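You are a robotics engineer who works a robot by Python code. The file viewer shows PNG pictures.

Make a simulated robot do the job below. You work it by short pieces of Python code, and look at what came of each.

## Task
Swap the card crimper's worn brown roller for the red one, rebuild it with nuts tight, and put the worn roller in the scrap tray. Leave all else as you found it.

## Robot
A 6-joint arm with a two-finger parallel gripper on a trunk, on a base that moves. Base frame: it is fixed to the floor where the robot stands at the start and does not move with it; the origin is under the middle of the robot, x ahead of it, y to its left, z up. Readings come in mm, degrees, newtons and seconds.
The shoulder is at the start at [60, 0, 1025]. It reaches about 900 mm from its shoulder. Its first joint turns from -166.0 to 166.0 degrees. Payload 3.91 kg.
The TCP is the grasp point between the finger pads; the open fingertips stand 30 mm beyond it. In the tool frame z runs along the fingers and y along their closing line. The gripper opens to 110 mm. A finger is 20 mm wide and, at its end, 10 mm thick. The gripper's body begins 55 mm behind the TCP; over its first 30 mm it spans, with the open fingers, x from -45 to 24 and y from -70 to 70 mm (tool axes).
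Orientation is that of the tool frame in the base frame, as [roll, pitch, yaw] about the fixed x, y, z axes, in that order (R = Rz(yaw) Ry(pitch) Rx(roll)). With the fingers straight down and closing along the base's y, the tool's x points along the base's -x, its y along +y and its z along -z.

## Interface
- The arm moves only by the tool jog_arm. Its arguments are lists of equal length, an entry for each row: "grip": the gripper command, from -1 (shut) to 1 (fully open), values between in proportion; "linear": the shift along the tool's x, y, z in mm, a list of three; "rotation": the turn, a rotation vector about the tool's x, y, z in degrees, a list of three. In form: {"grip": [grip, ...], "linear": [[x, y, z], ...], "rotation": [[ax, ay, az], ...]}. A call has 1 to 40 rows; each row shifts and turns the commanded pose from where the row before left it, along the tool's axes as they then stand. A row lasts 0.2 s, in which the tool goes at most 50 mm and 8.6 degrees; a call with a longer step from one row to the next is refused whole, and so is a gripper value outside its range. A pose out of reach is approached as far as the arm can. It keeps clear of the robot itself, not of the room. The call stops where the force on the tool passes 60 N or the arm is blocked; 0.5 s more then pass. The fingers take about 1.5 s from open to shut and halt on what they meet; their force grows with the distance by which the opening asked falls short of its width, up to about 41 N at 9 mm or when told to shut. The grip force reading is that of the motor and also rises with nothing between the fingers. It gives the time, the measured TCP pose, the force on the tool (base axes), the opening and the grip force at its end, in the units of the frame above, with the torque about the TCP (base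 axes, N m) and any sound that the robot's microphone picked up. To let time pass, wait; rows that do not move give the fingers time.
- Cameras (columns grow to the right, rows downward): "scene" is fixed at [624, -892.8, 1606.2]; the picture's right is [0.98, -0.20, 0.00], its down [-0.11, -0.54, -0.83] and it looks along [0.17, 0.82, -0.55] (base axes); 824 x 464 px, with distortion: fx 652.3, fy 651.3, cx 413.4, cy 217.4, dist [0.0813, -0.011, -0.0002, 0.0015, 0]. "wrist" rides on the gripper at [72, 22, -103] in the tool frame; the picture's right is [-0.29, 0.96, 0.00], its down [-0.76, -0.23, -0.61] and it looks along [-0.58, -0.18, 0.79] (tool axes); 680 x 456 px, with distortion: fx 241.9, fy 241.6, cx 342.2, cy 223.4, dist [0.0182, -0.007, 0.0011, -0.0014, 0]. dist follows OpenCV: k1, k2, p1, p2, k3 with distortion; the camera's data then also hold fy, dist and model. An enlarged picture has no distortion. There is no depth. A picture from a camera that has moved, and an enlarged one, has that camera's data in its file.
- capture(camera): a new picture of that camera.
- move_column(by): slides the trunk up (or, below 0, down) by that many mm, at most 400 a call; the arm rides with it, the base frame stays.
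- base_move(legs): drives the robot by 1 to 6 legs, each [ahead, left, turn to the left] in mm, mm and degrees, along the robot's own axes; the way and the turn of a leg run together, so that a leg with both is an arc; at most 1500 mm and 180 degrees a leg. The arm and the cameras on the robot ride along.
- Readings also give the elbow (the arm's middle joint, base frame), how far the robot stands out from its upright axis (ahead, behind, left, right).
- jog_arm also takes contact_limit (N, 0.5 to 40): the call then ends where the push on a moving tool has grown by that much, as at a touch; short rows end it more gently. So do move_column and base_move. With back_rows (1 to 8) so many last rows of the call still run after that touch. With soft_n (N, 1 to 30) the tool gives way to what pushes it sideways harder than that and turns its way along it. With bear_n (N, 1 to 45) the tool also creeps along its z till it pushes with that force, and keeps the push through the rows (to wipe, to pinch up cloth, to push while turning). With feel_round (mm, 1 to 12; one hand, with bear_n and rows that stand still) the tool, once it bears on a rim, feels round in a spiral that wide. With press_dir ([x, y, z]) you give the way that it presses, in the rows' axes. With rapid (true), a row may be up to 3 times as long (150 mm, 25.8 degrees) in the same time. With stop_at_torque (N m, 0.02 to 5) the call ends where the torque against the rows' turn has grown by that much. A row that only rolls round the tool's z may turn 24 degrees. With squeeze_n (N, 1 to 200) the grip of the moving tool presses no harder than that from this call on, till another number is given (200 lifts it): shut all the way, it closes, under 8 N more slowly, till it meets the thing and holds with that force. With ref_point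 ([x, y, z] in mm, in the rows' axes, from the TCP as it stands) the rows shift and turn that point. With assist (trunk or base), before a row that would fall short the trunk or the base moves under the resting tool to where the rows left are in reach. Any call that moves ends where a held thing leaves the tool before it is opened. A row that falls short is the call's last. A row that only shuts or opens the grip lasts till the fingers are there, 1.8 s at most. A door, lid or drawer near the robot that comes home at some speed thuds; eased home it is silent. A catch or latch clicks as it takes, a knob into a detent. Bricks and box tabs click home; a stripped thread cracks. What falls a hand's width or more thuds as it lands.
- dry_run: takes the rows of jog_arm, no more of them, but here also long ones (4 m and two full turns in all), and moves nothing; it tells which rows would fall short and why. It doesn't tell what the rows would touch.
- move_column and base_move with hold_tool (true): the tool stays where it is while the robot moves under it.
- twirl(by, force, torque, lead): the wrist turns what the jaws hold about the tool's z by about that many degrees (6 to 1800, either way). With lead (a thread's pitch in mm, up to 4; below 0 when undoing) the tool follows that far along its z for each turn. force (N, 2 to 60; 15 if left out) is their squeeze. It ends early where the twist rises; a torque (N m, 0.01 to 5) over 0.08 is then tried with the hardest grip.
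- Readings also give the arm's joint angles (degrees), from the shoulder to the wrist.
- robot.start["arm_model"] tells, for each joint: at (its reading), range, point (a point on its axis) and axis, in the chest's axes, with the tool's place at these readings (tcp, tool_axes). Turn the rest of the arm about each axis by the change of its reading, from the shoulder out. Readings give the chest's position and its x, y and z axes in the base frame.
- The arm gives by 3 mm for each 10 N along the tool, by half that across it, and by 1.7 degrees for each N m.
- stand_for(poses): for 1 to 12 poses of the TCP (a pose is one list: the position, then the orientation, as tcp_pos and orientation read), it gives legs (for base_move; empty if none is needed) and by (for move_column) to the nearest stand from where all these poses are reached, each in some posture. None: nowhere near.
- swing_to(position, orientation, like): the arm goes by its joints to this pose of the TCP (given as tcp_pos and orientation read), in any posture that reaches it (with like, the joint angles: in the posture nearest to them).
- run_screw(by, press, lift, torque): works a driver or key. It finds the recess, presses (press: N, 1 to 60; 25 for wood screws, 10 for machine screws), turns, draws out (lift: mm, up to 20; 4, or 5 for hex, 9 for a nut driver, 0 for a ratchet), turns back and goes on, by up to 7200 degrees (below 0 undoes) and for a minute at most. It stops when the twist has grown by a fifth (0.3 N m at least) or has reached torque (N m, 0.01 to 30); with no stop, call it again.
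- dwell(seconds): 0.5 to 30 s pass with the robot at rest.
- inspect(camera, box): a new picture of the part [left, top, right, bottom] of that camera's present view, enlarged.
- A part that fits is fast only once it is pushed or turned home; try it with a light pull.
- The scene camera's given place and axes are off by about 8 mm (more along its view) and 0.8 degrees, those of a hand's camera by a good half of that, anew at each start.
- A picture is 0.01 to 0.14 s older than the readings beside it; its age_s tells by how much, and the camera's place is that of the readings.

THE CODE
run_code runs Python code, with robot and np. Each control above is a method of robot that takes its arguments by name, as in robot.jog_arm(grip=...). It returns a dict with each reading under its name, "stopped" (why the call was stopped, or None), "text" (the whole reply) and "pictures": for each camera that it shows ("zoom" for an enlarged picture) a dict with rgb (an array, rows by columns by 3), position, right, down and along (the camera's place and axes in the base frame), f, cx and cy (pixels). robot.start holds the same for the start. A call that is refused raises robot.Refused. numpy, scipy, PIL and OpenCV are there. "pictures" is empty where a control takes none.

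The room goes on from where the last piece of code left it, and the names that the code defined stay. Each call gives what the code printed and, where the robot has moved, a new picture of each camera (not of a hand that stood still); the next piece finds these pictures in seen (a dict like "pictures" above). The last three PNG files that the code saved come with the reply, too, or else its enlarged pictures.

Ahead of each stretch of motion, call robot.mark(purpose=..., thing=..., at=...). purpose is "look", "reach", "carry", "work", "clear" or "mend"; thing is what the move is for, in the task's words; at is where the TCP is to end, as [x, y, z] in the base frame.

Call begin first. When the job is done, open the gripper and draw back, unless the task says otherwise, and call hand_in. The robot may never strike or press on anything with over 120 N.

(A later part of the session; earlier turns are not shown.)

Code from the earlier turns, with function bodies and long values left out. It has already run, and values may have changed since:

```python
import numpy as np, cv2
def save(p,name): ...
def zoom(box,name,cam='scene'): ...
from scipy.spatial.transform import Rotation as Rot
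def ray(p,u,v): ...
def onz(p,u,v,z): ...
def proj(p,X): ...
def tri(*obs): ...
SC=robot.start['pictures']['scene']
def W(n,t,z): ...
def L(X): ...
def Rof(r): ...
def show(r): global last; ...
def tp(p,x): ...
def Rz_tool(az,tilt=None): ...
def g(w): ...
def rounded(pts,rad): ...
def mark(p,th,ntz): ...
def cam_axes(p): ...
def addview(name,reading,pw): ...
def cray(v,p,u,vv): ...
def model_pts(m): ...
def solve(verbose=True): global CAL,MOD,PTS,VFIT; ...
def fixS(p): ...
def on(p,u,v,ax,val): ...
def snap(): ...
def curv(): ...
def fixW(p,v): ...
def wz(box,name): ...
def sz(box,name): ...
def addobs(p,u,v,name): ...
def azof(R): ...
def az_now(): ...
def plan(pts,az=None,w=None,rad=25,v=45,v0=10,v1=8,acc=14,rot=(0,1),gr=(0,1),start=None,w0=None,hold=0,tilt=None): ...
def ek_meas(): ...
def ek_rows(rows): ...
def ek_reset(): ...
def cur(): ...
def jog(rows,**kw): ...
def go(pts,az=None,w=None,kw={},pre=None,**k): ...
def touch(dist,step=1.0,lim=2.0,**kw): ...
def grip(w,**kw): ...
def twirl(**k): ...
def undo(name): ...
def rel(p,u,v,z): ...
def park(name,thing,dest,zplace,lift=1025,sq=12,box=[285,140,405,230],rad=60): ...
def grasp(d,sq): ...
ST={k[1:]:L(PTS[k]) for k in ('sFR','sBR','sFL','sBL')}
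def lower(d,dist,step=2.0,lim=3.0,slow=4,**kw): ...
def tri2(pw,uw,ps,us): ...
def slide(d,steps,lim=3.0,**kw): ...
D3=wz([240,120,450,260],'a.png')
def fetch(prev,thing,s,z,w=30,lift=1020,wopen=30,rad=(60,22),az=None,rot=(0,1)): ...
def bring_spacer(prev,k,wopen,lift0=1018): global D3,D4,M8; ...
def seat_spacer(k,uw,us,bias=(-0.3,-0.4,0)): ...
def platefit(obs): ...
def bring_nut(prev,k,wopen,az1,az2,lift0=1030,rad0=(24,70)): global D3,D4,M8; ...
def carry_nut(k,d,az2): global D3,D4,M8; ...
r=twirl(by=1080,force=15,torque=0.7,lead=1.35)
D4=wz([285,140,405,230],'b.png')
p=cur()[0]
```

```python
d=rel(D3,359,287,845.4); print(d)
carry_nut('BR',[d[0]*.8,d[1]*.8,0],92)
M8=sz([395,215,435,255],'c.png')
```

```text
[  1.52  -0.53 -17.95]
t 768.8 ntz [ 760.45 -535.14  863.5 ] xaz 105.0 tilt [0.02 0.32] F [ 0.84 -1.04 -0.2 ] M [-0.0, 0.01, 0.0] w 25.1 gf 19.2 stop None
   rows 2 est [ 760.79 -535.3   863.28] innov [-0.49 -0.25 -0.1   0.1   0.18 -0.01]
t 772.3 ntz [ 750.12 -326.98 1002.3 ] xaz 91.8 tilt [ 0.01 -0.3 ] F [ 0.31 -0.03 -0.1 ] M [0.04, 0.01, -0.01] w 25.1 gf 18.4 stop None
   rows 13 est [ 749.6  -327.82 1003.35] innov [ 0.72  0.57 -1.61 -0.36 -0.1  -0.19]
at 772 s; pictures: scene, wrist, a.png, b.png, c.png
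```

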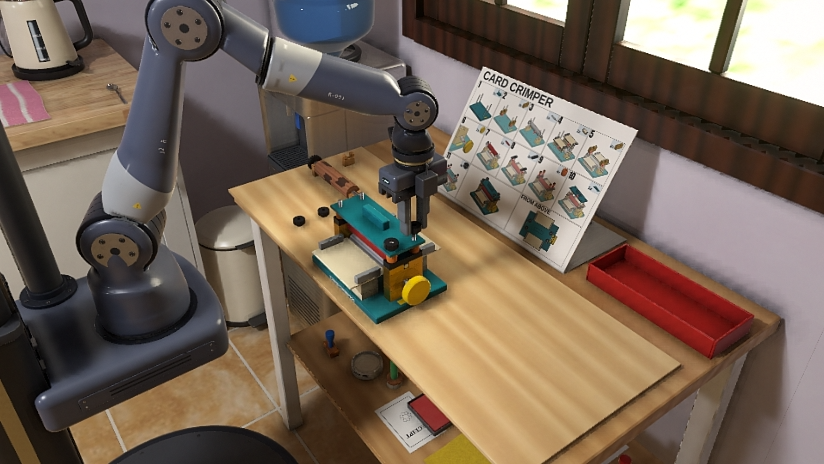

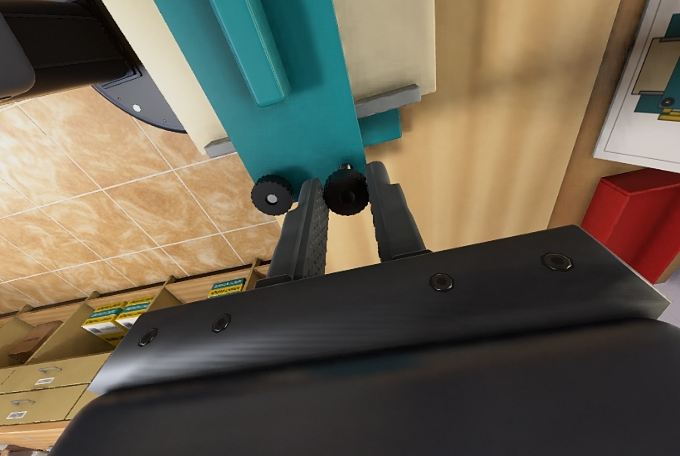

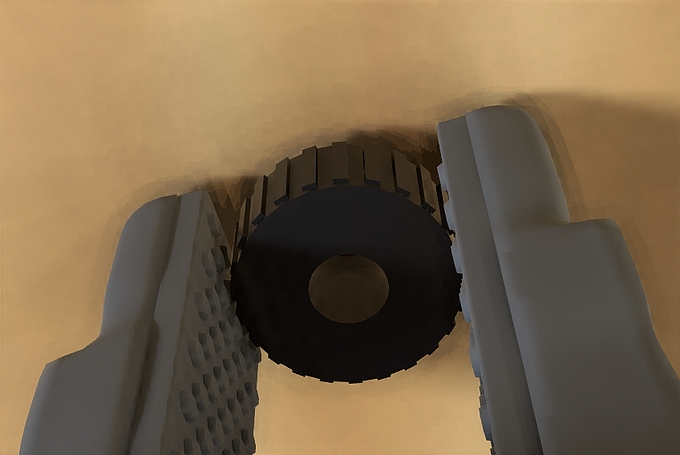

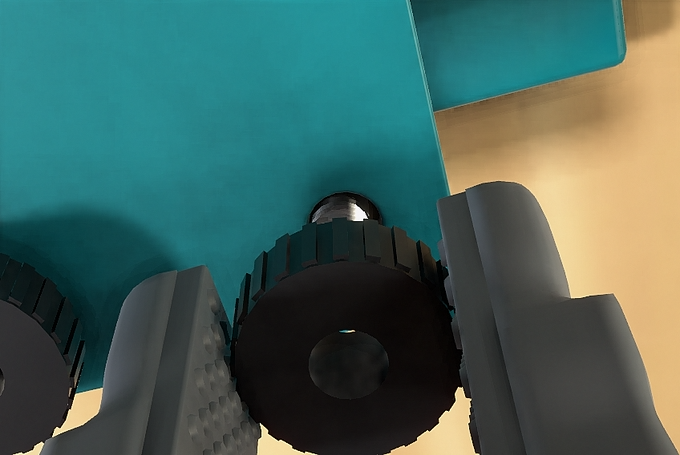

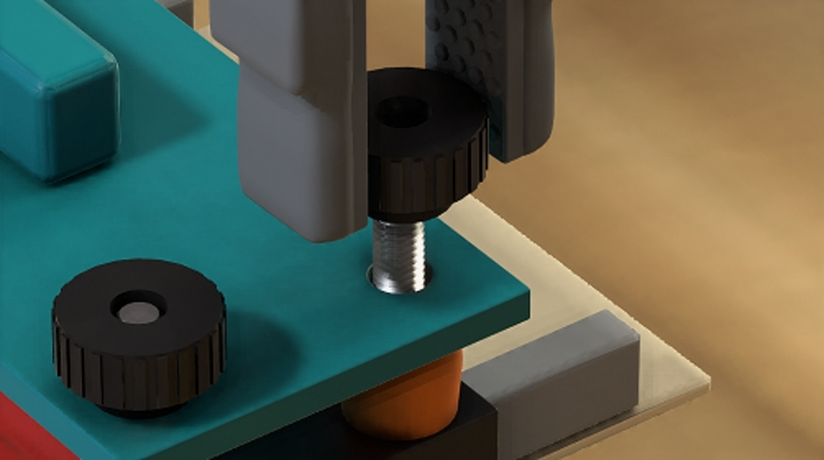

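```python
D5=wz([240,165,310,225],'a.png')
X,e=tri2(D4,(349,364),M8,(402,112)); print(X,e,ST['BR']-X)
print('stud line in scene',proj(M8,W(*ST['BR'][:2],960)),proj(M8,W(*ST['FR'])))
```

```text
[ 749.68 -329.06  983.87] [0.2, 0.2] [ -0.62   0.8  -16.93]
stud line in scene [[397.46 241.  ]] [[135.68 313.33]]
at 772 s; pictures: a.png
```

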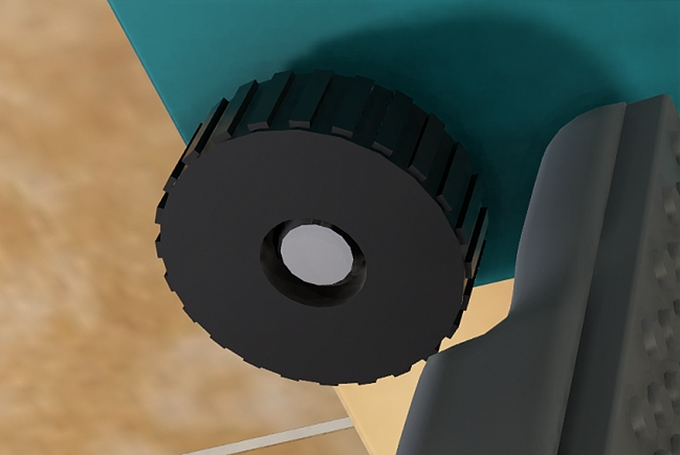

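```python
Y,f=tri2(D5,(317,254),M8,(138,313)); bias=Y-ST['FR']; print(Y,f,bias)
d=ST['BR']+bias-X; print(d)
def set_nut(k,d,gain=0.8):
    p=cur()[0]; mark('carry','nut',(p[0]+d[0],p[1]+d[1],992))
    r=slide((d[0]*gain,d[1]*gain),[0,0.8,1.2,1.5,1.5,1.5,1.5]+[1]*9,lim=4)
    print('travel',p[2]-cur()[0][2]); return cur()[0][2]
z=set_nut('BR',d)
D4=wz([285,140,405,230],'b.png'); M9=sz([395,215,435,255],'c.png')
```

```text
[ 701.41 -328.1   966.92] [0.1, 0.1] [ 0.42 -0.12 -0.02]
[ -0.19   0.68 -16.96]
t 775.2 ntz [ 749.99 -327.03  992.2 ] xaz 91.7 tilt [-0.19 -0.21] F [-2.12  1.62  0.6 ] M [0.09, 0.05, 0.02] w 24.9 gf 18.2 stop stopped in row 12: the force on the tool changed by as much as was asked; the commanded pose now lies on the row's line, as far along as the tool got
   est [ 749.62 -327.2   992.63]
travel 10.717224426057896
at 775 s; pictures: scene, wrist, b.png, c.png
```

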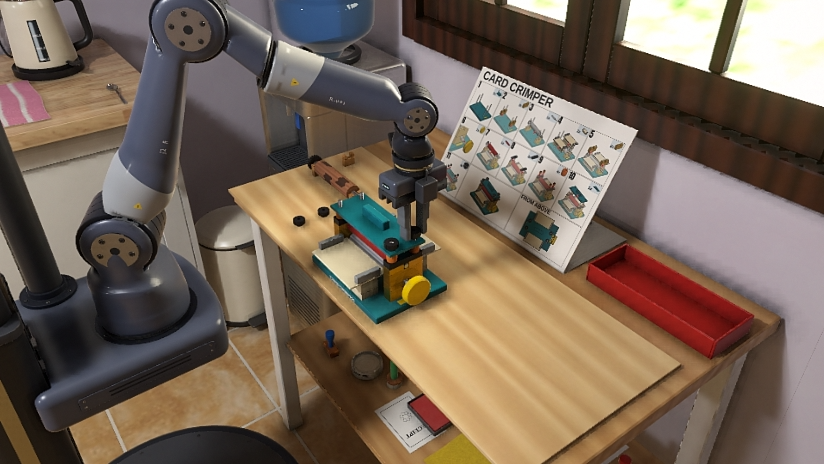

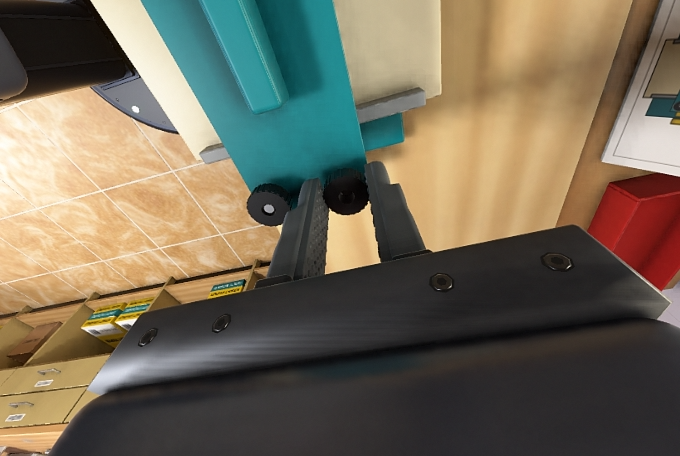

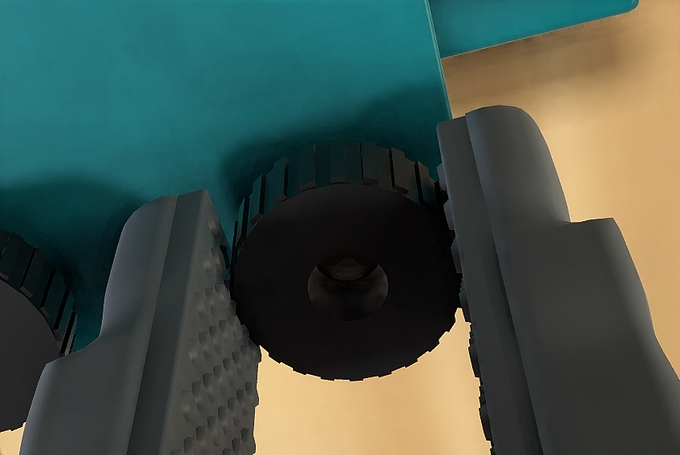

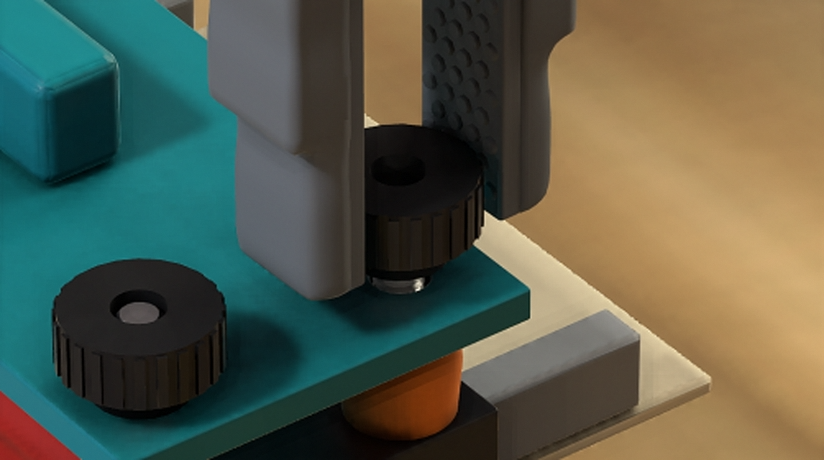

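```python
def tighten(k):
    mark('work','nut',(ST[k][0],ST[k][1],987))
    tot=0
    for i in range(2):
        r=twirl(by=1800 if i==0 else 1080,force=15,torque=0.52,lead=1.3); tot+=r['fingers rolled']
        if r['stopped']: break
    print('total',tot); return r
r=tighten('BR')
D4=wz([285,140,405,230],'b.png'); M9=sz([365,200,435,262],'c.png')
```

```text
t 843.2 ntz [ 749.91 -328.42  988.4 ] xaz 0.9 tilt [-0.7   0.29] F [0.44 0.24 0.6 ] M [-0.01, 0.02, -0.01] w 39.2 gf 0.1 stop None
   rolled 1170.0 strokes 8 q [27.6, 32.4, 0.0, 79.8, -0.1, 68.5, 151.4] est [ 749.61 -329.17  987.86]
t 894.5 ntz [ 750.1  -328.95  988.2 ] xaz 129.7 tilt [-0.66  0.49] F [-1.05  0.59 -0.3 ] M [0.03, -0.01, 0.02] w 39.2 gf 0.0 stop the twist at the wrist rose to the torque asked for
   rolled 373.0 strokes 6 q [27.8, 32.5, 0.0, 79.7, 0.1, 68.6, 22.3] est [ 750.13 -328.36  988.14]
total 1543.0
at 895 s; pictures: scene, wrist, b.png, c.png
```

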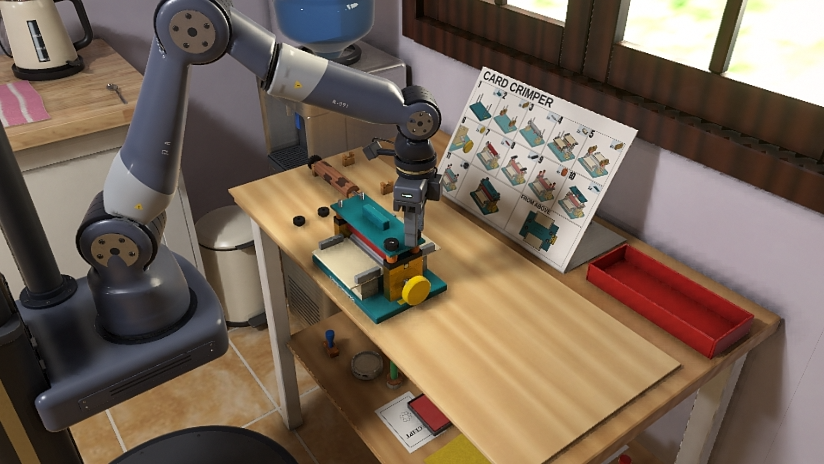

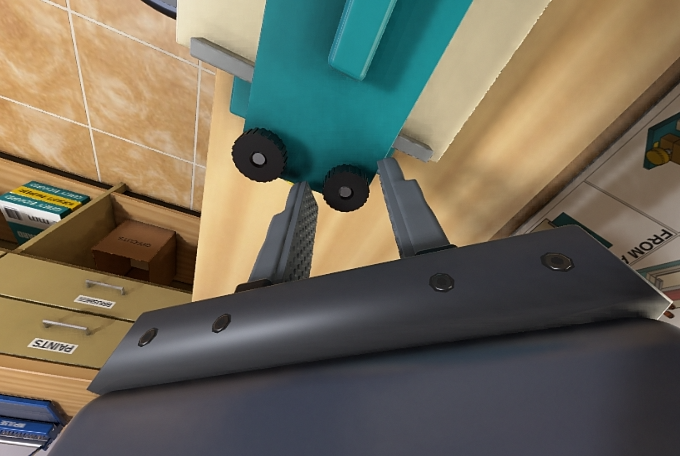

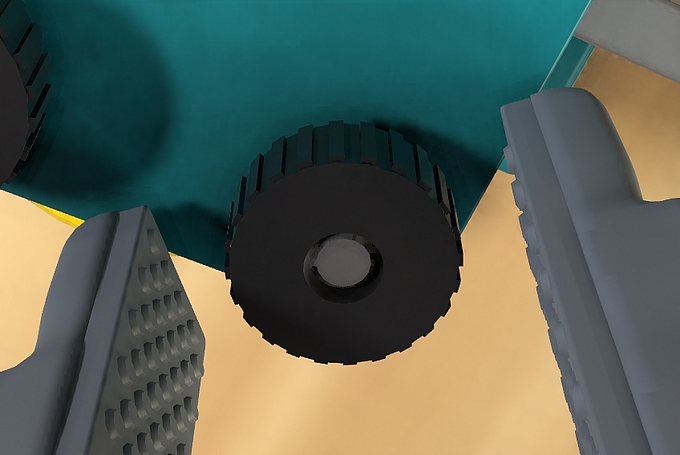

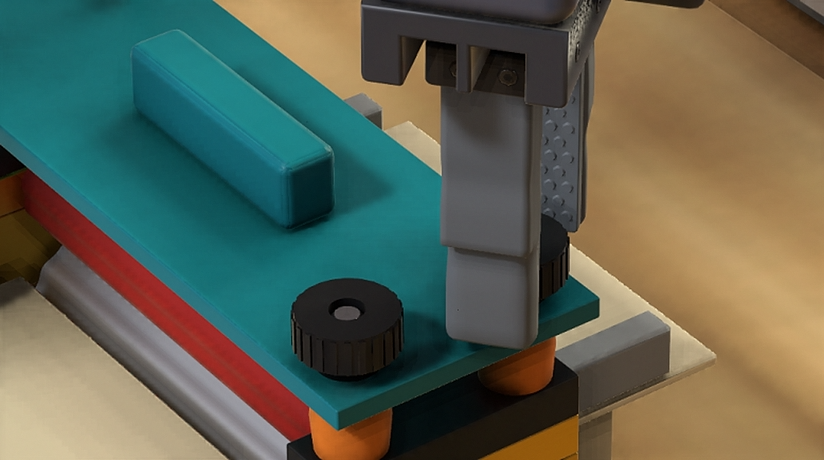

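```python
p=cur()[0]; mark('clear','nut',(p[0],p[1],p[2]+30))
bring_nut('nut','FL',None,105,92,lift0=1030,rad0=(22,70))
M9=sz([365,200,435,262],'c.png')
```

```text
t 898.0 ntz [690.03   5.32 862.9 ] xaz 104.9 tilt [-0.1  -0.03] F [-0.97 -0.44  0.2 ] M [0.0, -0.02, 0.0] w 38.2 gf 0.0 stop None
   rows 15 est [689.39   5.19 863.35] innov [ 0.25 -0.49  0.47 -0.14  0.06 -0.11]
at 898 s; pictures: scene, wrist, a.png, c.png
```

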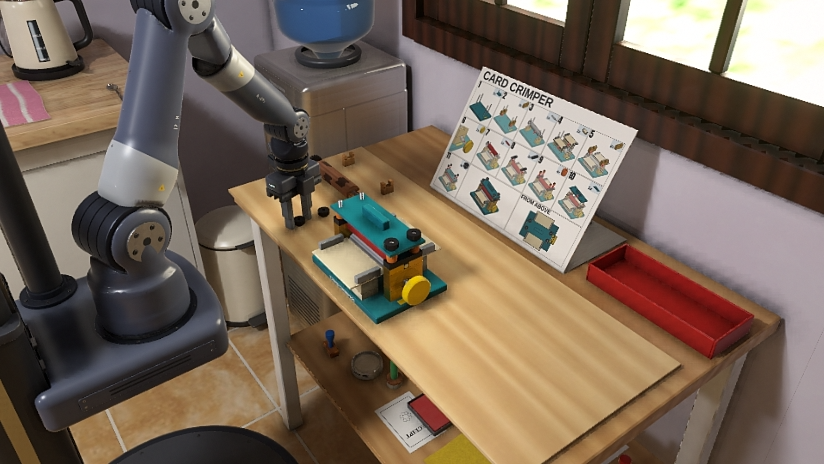

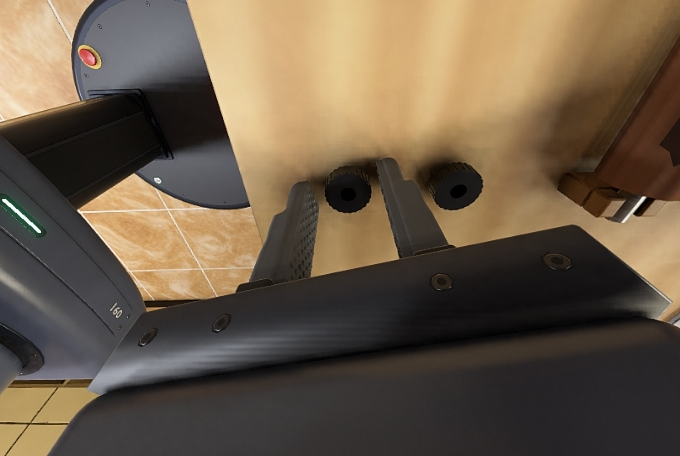

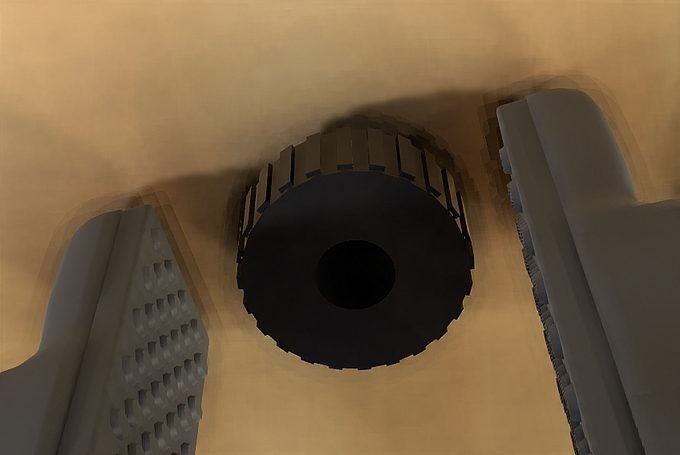

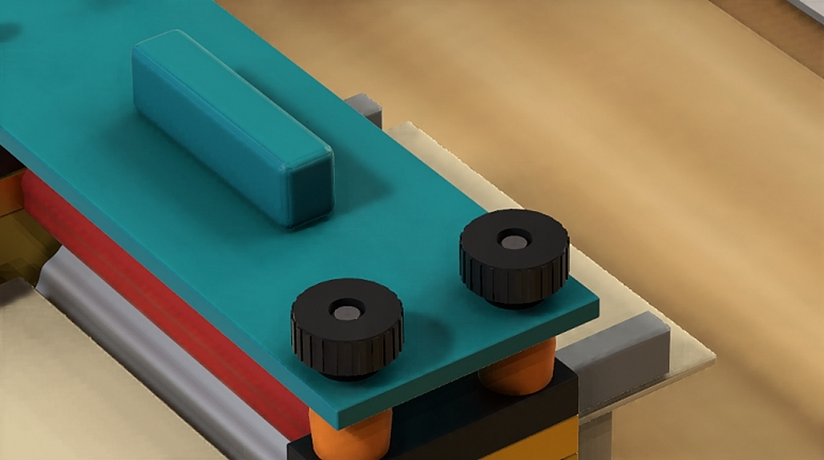

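```python
d=rel(D3,355,274,845.4); print(d)
carry_nut('FL',[d[0]*.8,d[1]*.8,0],92)
D5=wz([395,125,465,185],'a.png'); M8=sz([325,178,375,218],'c.png')
```

```text
[  1.01   1.04 -17.95]
t 899.3 ntz [690.68   7.   862.4 ] xaz 104.9 tilt [-0.17 -0.15] F [0.3  0.41 1.  ] M [0.03, 0.02, 0.01] w 24.9 gf 18.0 stop None
   rows 2 est [690.27   6.24 863.23] innov [ 0.16  0.52 -0.25 -0.21  0.08 -0.01]
t 902.0 ntz [ 700.78 -158.34 1005.1 ] xaz 91.9 tilt [0.1 0.1] F [-0.11  0.49  0.  ] M [0.02, -0.03, -0.02] w 24.9 gf 17.7 stop None
   rows 12 est [ 701.29 -158.56 1004.74] innov [-1.04 -0.45  0.41  0.08 -0.06 -0.05]
at 902 s; pictures: scene, wrist, b.png, a.png, c.png
```

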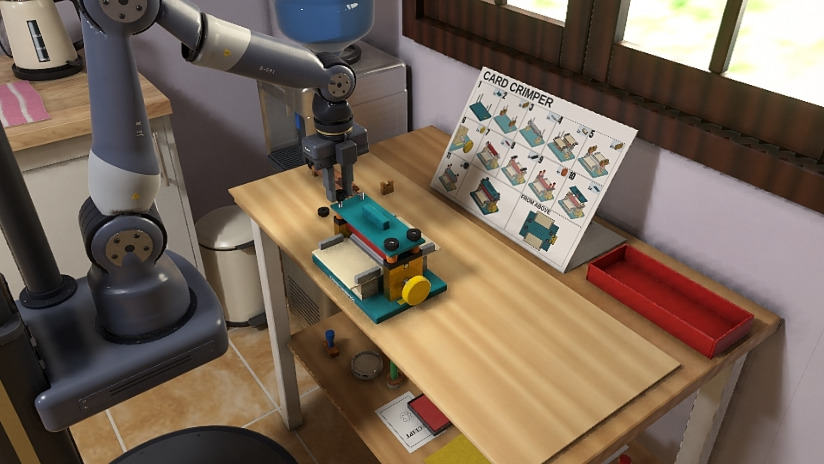

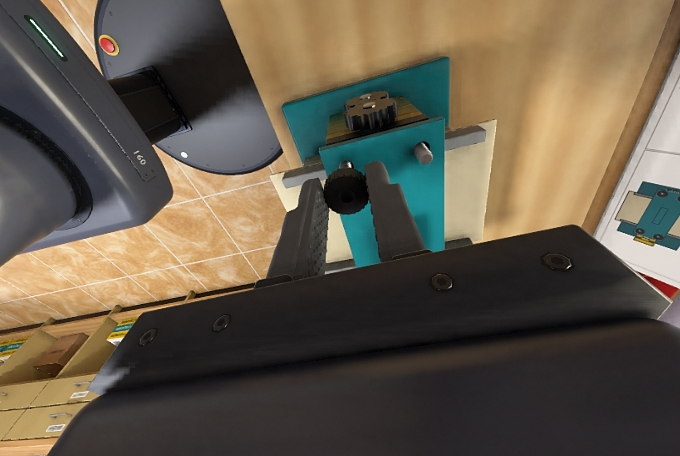

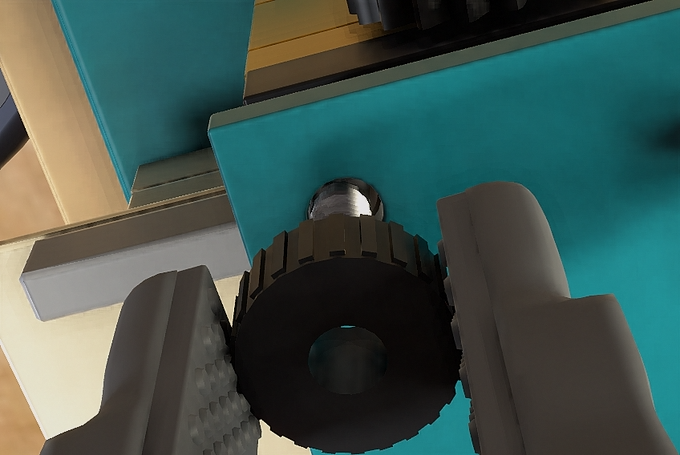

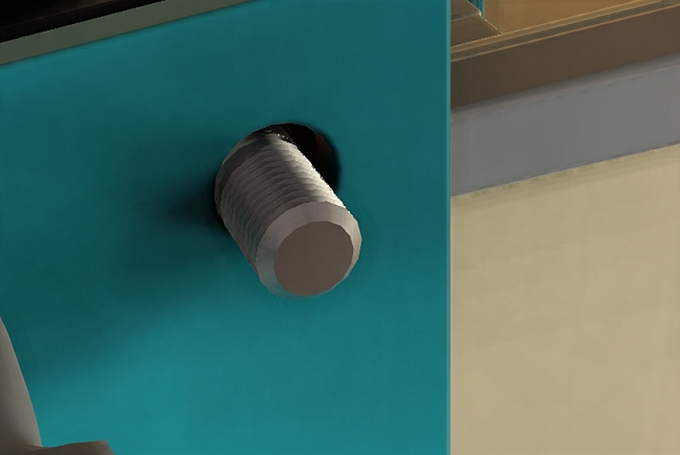

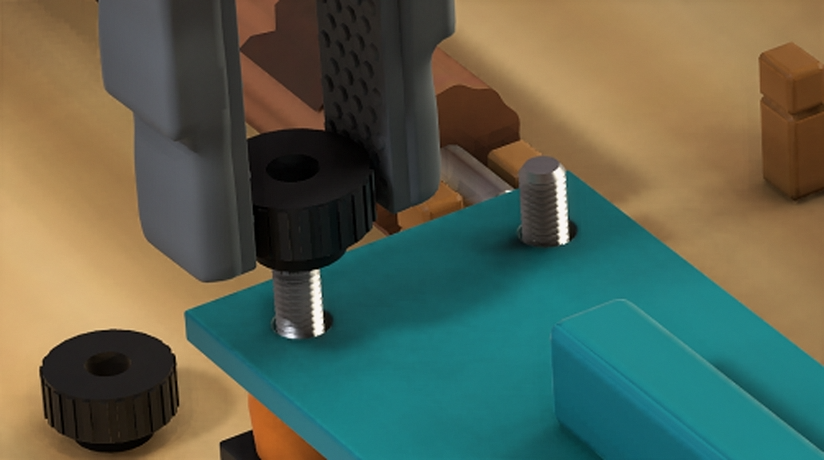

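```python
X,e=tri2(D4,(347,360),M8,(292,168)); Y,f=tri2(D5,(313,259),M8,(543,165)); bias=Y-ST['BL']; d=ST['FL']+bias-X; print(X,e,Y,f,bias,d)
assert np.hypot(*d[:2])<2.5
z=set_nut('FL',d)
if z<994.5:
    r=tighten('FL')
D4=wz([285,140,405,230],'b.png'); M9=sz([325,178,375,218],'c.png')
```

```text
[ 701.3  -160.45  984.75] [0.6, 0.6] [ 749.81 -158.72  966.78] [0.5, 0.5] [-0.24 -0.17 -0.16] [  0.44   2.01 -17.96]
t 904.8 ntz [ 702.05 -157.48  992.9 ] xaz 91.9 tilt [-0.01  0.2 ] F [-0.87  1.71  0.9 ] M [0.0, 0.01, 0.0] w 24.9 gf 18.2 stop stopped in row 11: the force on the tool changed by as much as was asked; the commanded pose now lies on the row's line, as far along as the tool got
   est [ 702.05 -157.29  992.91]
travel 11.830948574218382
t 963.3 ntz [ 701.5  -157.24  989.3 ] xaz 21.2 tilt [ 0.09 -0.5 ] F [0.26 0.1  0.1 ] M [0.0, 0.01, 0.01] w 38.9 gf 0.1 stop None
   rolled 970.0 strokes 6 q [7.0, 18.2, 0.0, 99.9, -0.5, 61.8, 151.9] est [ 701.23 -158.01  989.56]
t 1015.2 ntz [ 703.11 -157.31  988.6 ] xaz 51.3 tilt [-0.31 -0.39] F [0.84 0.17 0.8 ] M [0.02, -0.02, -0.02] w 39.1 gf 0.1 stop the twist at the wrist rose to the torque asked for
   rolled 500.0 strokes 6 q [7.2, 18.6, 0.0, 99.7, -0.4, 61.8, 121.7] est [ 701.78 -157.92  988.01]
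total 1470.0
at 1015 s; pictures: scene, wrist, b.png, c.png
```

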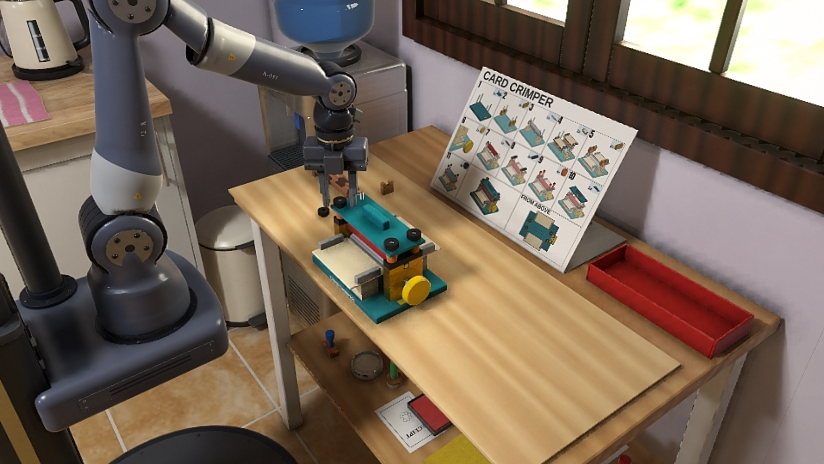

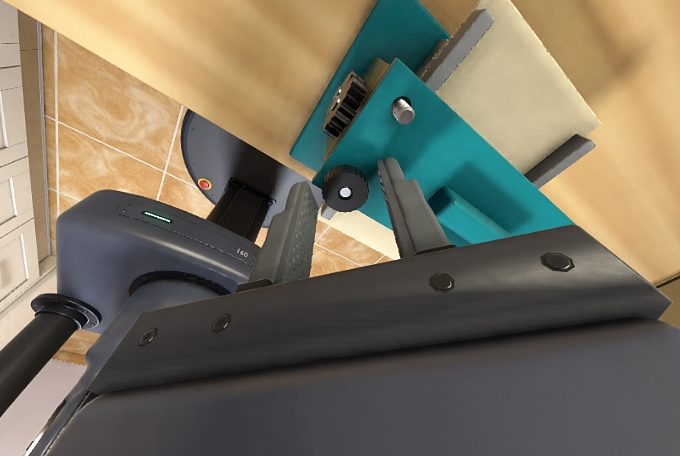

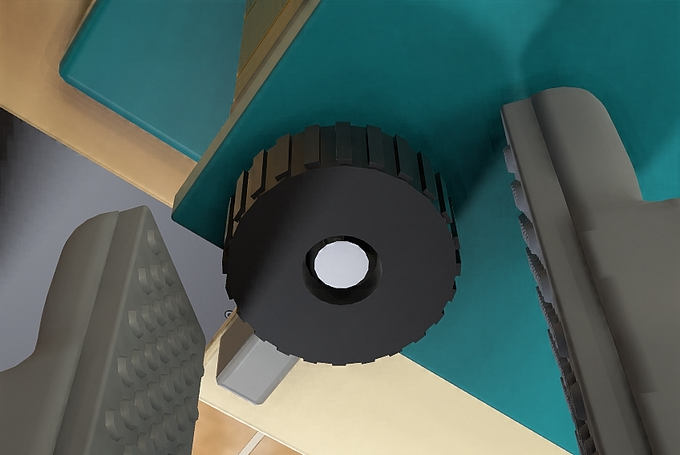

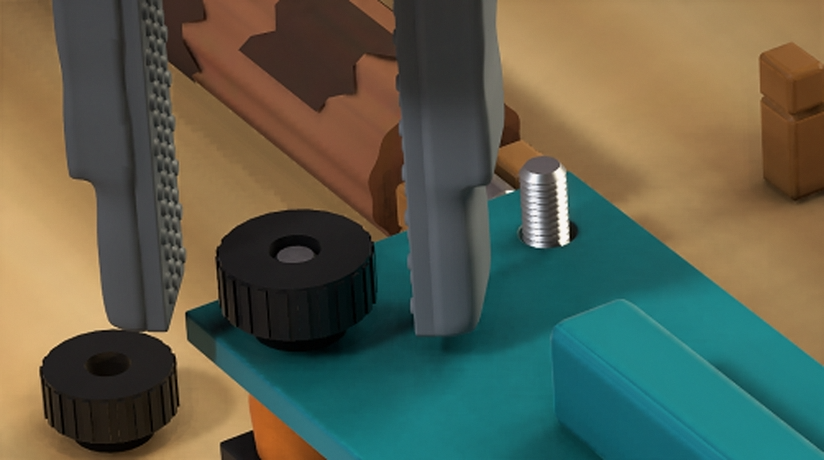

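```python
p=cur()[0]; mark('clear','nut',(p[0],p[1],p[2]+30))
bring_nut('nut','BL',None,85,92,lift0=1022,rad0=(20,65))
```

```text
t 1017.9 ntz [751.37   6.92 864.2 ] xaz 84.9 tilt [0.01 0.1 ] F [-0.36 -0.06  0.1 ] M [0.04, -0.02, -0.01] w 37.8 gf 0.1 stop None
   rows 11 est [750.55   5.85 863.97] innov [ 0.27  0.55  1.38  0.03 -0.02 -0.09]
at 1018 s; pictures: scene, wrist, a.png
```

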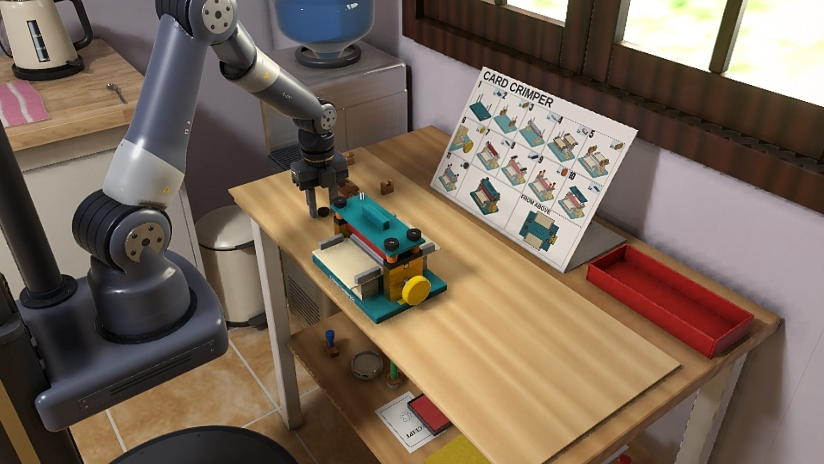

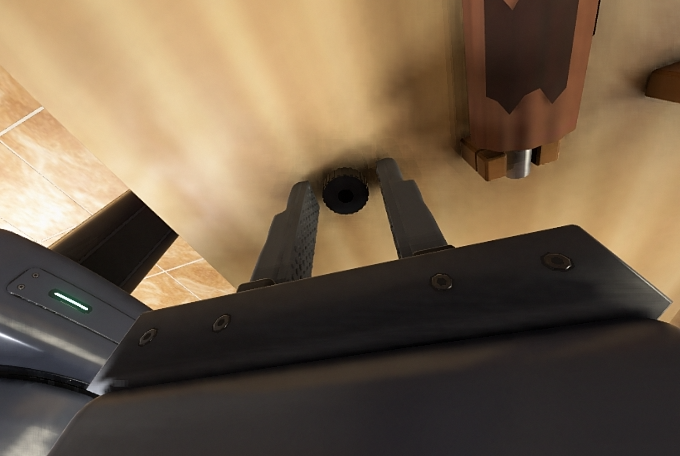

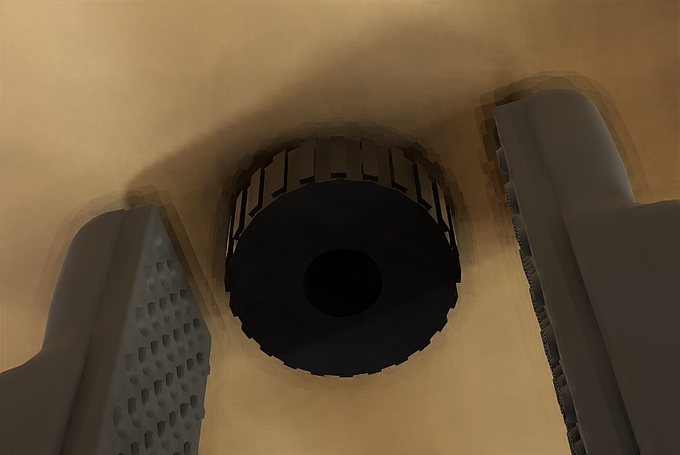

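```python
d=rel(D3,343,282,845.4); print(d)
carry_nut('BL',[d[0]*.8,d[1]*.8,0],92)
D5=wz([240,160,310,220],'a.png'); M8=sz([328,175,378,215],'c.png')
```

```text
[ -0.32  -0.15 -18.57]
t 1019.2 ntz [751.64   6.8  864.4 ] xaz 84.9 tilt [-0.1   0.01] F [-0.58 -0.07  0.4 ] M [0.02, 0.04, 0.0] w 24.7 gf 19.5 stop None
   rows 2 est [750.79   5.84 863.85] innov [ 1.25  0.28 -0.26 -0.13  0.07  0.02]
t 1022.0 ntz [ 751.21 -159.25 1003.8 ] xaz 91.9 tilt [0.19 0.21] F [-0.34 -0.51 -0.7 ] M [-0.01, 0.0, 0.0] w 24.7 gf 19.2 stop None
   rows 12 est [ 750.51 -159.42 1003.9 ] innov [ 0.79 -1.37 -0.92  0.21 -0.12  0.01]
at 1022 s; pictures: scene, wrist, b.png, a.png, c.png
```

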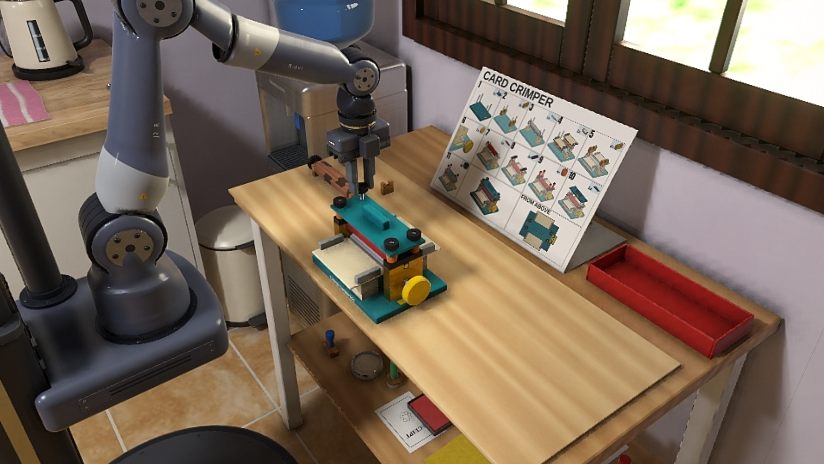

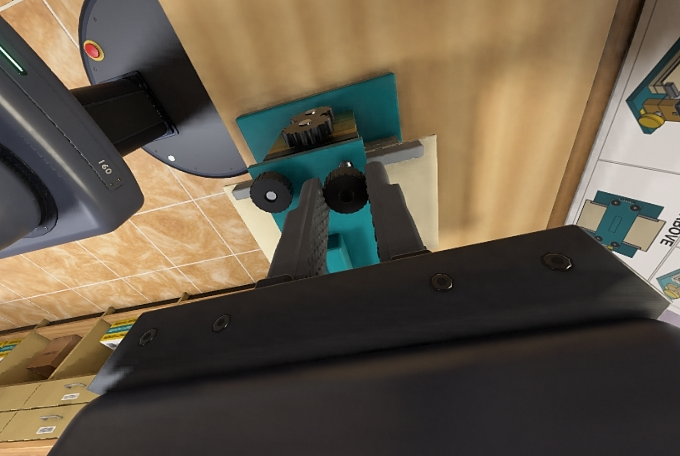

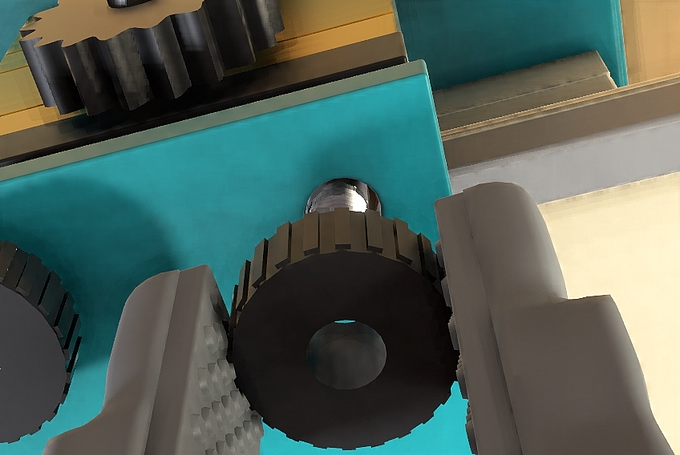

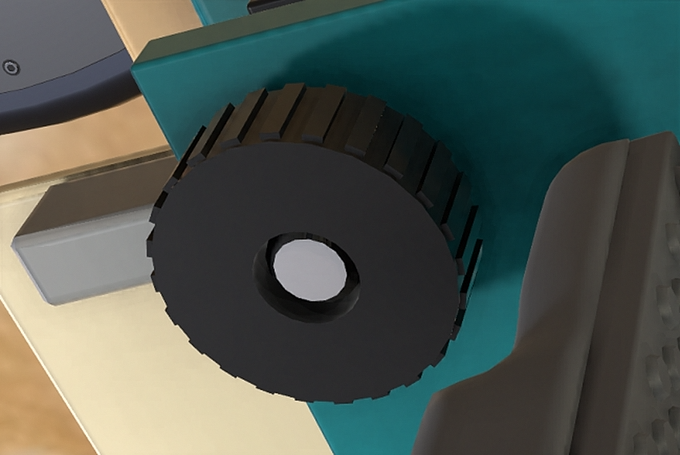

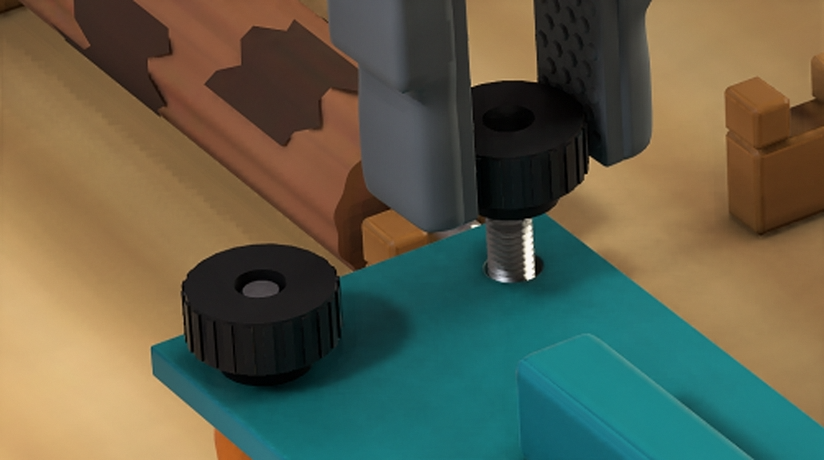

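```python
X,e=tri2(D4,(346,354),M8,(508,118)); Y,f=tri2(D5,(310,269),M8,(260,290)); bias=Y-ST['FL']; d=ST['BL']+bias-X; print(X,e,Y,f,bias,d)
assert np.hypot(*d[:2])<2.5
z=set_nut('BL',d)
if z<995:
    r=tighten('BL')
D4=wz([285,140,405,230],'b.png'); M9=sz([328,175,378,215],'c.png')
```

```text
[ 750.5  -160.39  983.4 ] [0.4, 0.4] [ 702.54 -158.29  966.68] [0.2, 0.2] [ 0.57 -0.02 -0.26] [  0.12   1.82 -16.72]
t 1025.0 ntz [ 749.7  -157.25  992.5 ] xaz 91.9 tilt [0.19 0.21] F [0.59 2.04 2.1 ] M [-0.03, 0.03, 0.03] w 24.7 gf 19.7 stop stopped in row 12: the force on the tool changed by as much as was asked; the commanded pose now lies on the row's line, as far along as the tool got
   est [ 750.37 -157.92  992.96]
travel 10.939489060883716
t 1092.9 ntz [ 750.24 -157.27  989.6 ] xaz 21.3 tilt [ 0.35 -0.62] F [-0.27  0.12 -0.7 ] M [0.02, 0.0, 0.05] w 38.5 gf 0.0 stop None
   rolled 1150.0 strokes 7 q [6.1, 24.7, 0.0, 91.1, -0.6, 63.7, 152.7] est [ 749.78 -157.74  989.26]
t 1133.2 ntz [ 749.79 -158.5   988.3 ] xaz 54.0 tilt [-0.24 -0.32] F [ 0.37 -0.39  0.  ] M [-0.01, -0.0, -0.02] w 39.1 gf 0.0 stop the twist at the wrist rose to the torque asked for
   rolled 320.0 strokes 5 q [6.4, 25.3, 0.0, 90.6, -0.4, 64.5, 119.8] est [ 750.48 -159.07  988.25]
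total 1470.0
at 1133 s; pictures: scene, wrist, b.png, c.png
```

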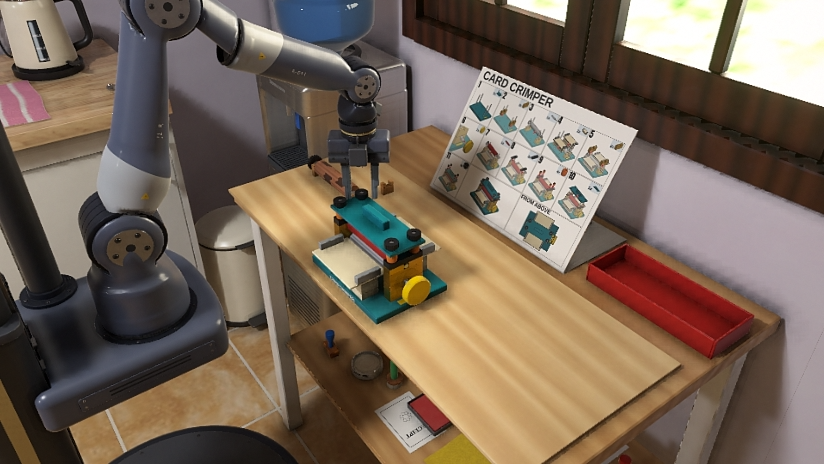

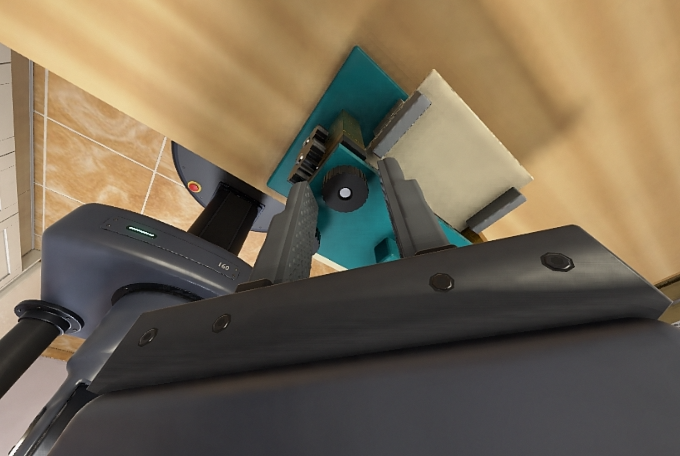

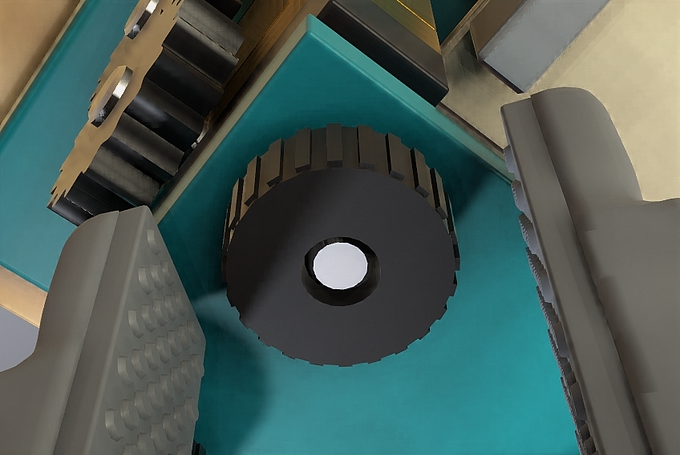

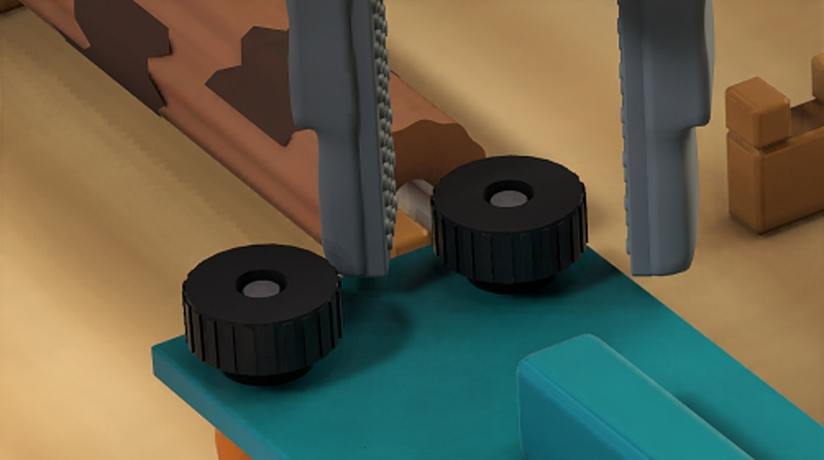

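```python
T1=sz([570,230,790,370],'a.png'); T2=sz([650,335,740,385],'b.png'); T3=sz([100,240,300,440],'c.png')
```

```text
at 1133 s; pictures: a.png, b.png, c.png
```

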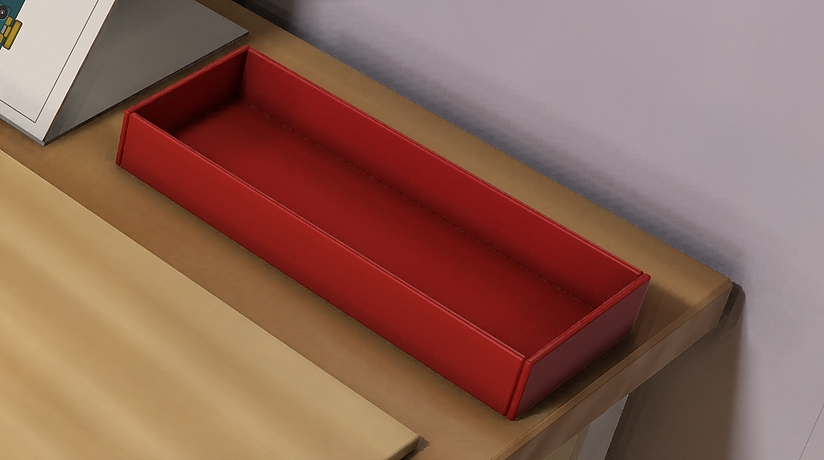

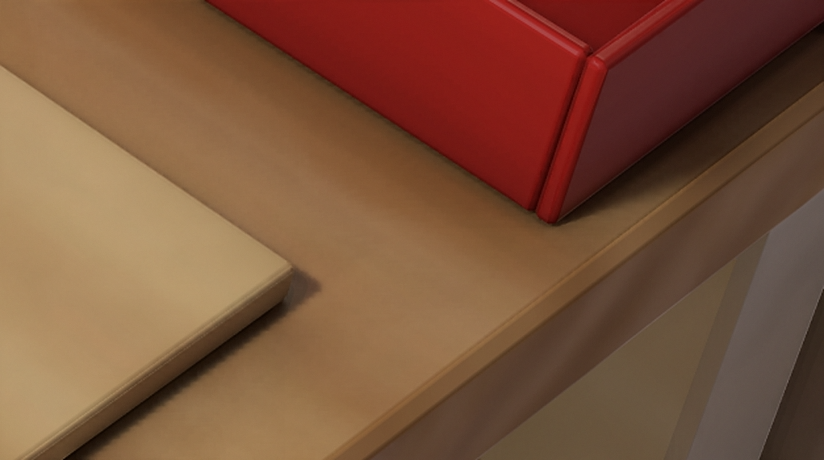

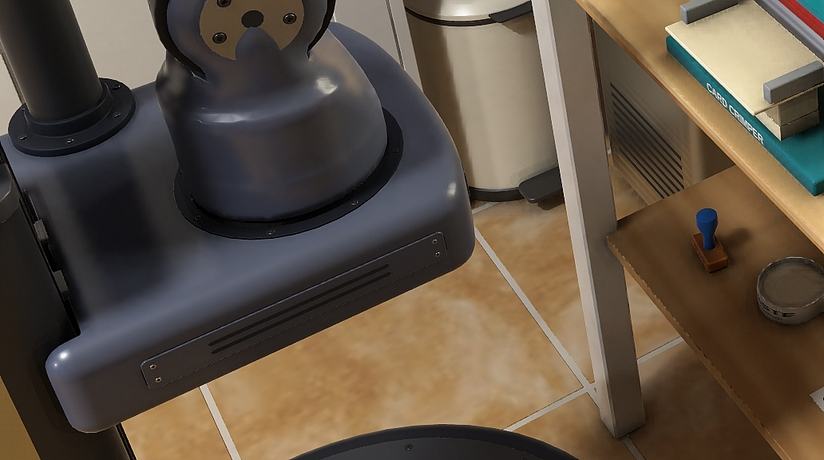

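```python
c=on(T2,292,266,2,829.7); b=on(T2,282,303,1,c[1]); print('board corner',c,b)
zt=b[2]
a=on(T1,513,420,2,zt); a2=on(T1,117,164,2,zt); print('tray foot',a,a2,on(T1,632,332,2,zt))
top=on(T1,529,361,1,a[1]); print('rim',top)
print([on(T1,*q,2,top[2]) for q in [(127,112),(248,46),(650,276),(529,361)]])
print('inner floor back-left',on(T1,243,98,1,on(T1,248,48,2,top[2])[1]))
print('card',on(T1,43,145,2,zt),on(T1,248,32,2,zt))
print('chest',[on(T3,*q,2,860) for q in [(455,185),(400,70),(290,185)]], 'board front',on(fixS(SC),490,462,2,829.7))
def pose6(ntz,R): return [float(x) for x in W(*ntz)]+[float(x) for x in Rot.from_matrix(R).as_euler('xyz',degrees=True)]
for tilt in (0,10,15):
    R=Rz_tool(90,(0,-tilt,0)); print(tilt,L(R[:,2]),robot.stand_for(poses=[pose6((1085,-590,866),R),pose6((1075,-590,935),R)])['text'])
print(L([298.7,16.8,0]))
```

```text
board corner [ 988.94 -722.24  829.7 ] [ 989.4  -722.24  820.2 ]
tray foot [1045.87 -739.72  820.2 ] [1045.   -482.74  820.2 ] [1153.01 -740.21  820.2 ]
rim [1041.67 -739.72  863.06]
[array([1039.87, -486.82,  863.06]), array([1147.21, -486.75,  863.06]), array([1147.21, -741.16,  863.06]), array([1041.67, -739.72,  863.06])]
inner floor back-left [1151.56 -488.06  823.29]
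card [1023.91 -444.6   820.2 ] [1214.11 -443.03  820.2 ]
chest [array([ 425.51, -215.67,  860.  ]), array([444.38, -58.81, 860.  ]), array([ 328.52, -142.97,  860.  ])] board front [ 619.35 -678.07  829.7 ]
0 [ 0.  0. -1.] legs: [[300.0, -225.0, 0.0]]
by: -100.0
10 [ 0.17  0.   -0.98] legs: [[300.0, -150.0, 0.0]]
by: -100.0
15 [ 0.26 -0.   -0.97] legs: [[300.0, -150.0, 0.0]]
by: -100.0
[ 278.96 -108.09    0.  ]
at 1133 s; pictures: scene, wrist
```

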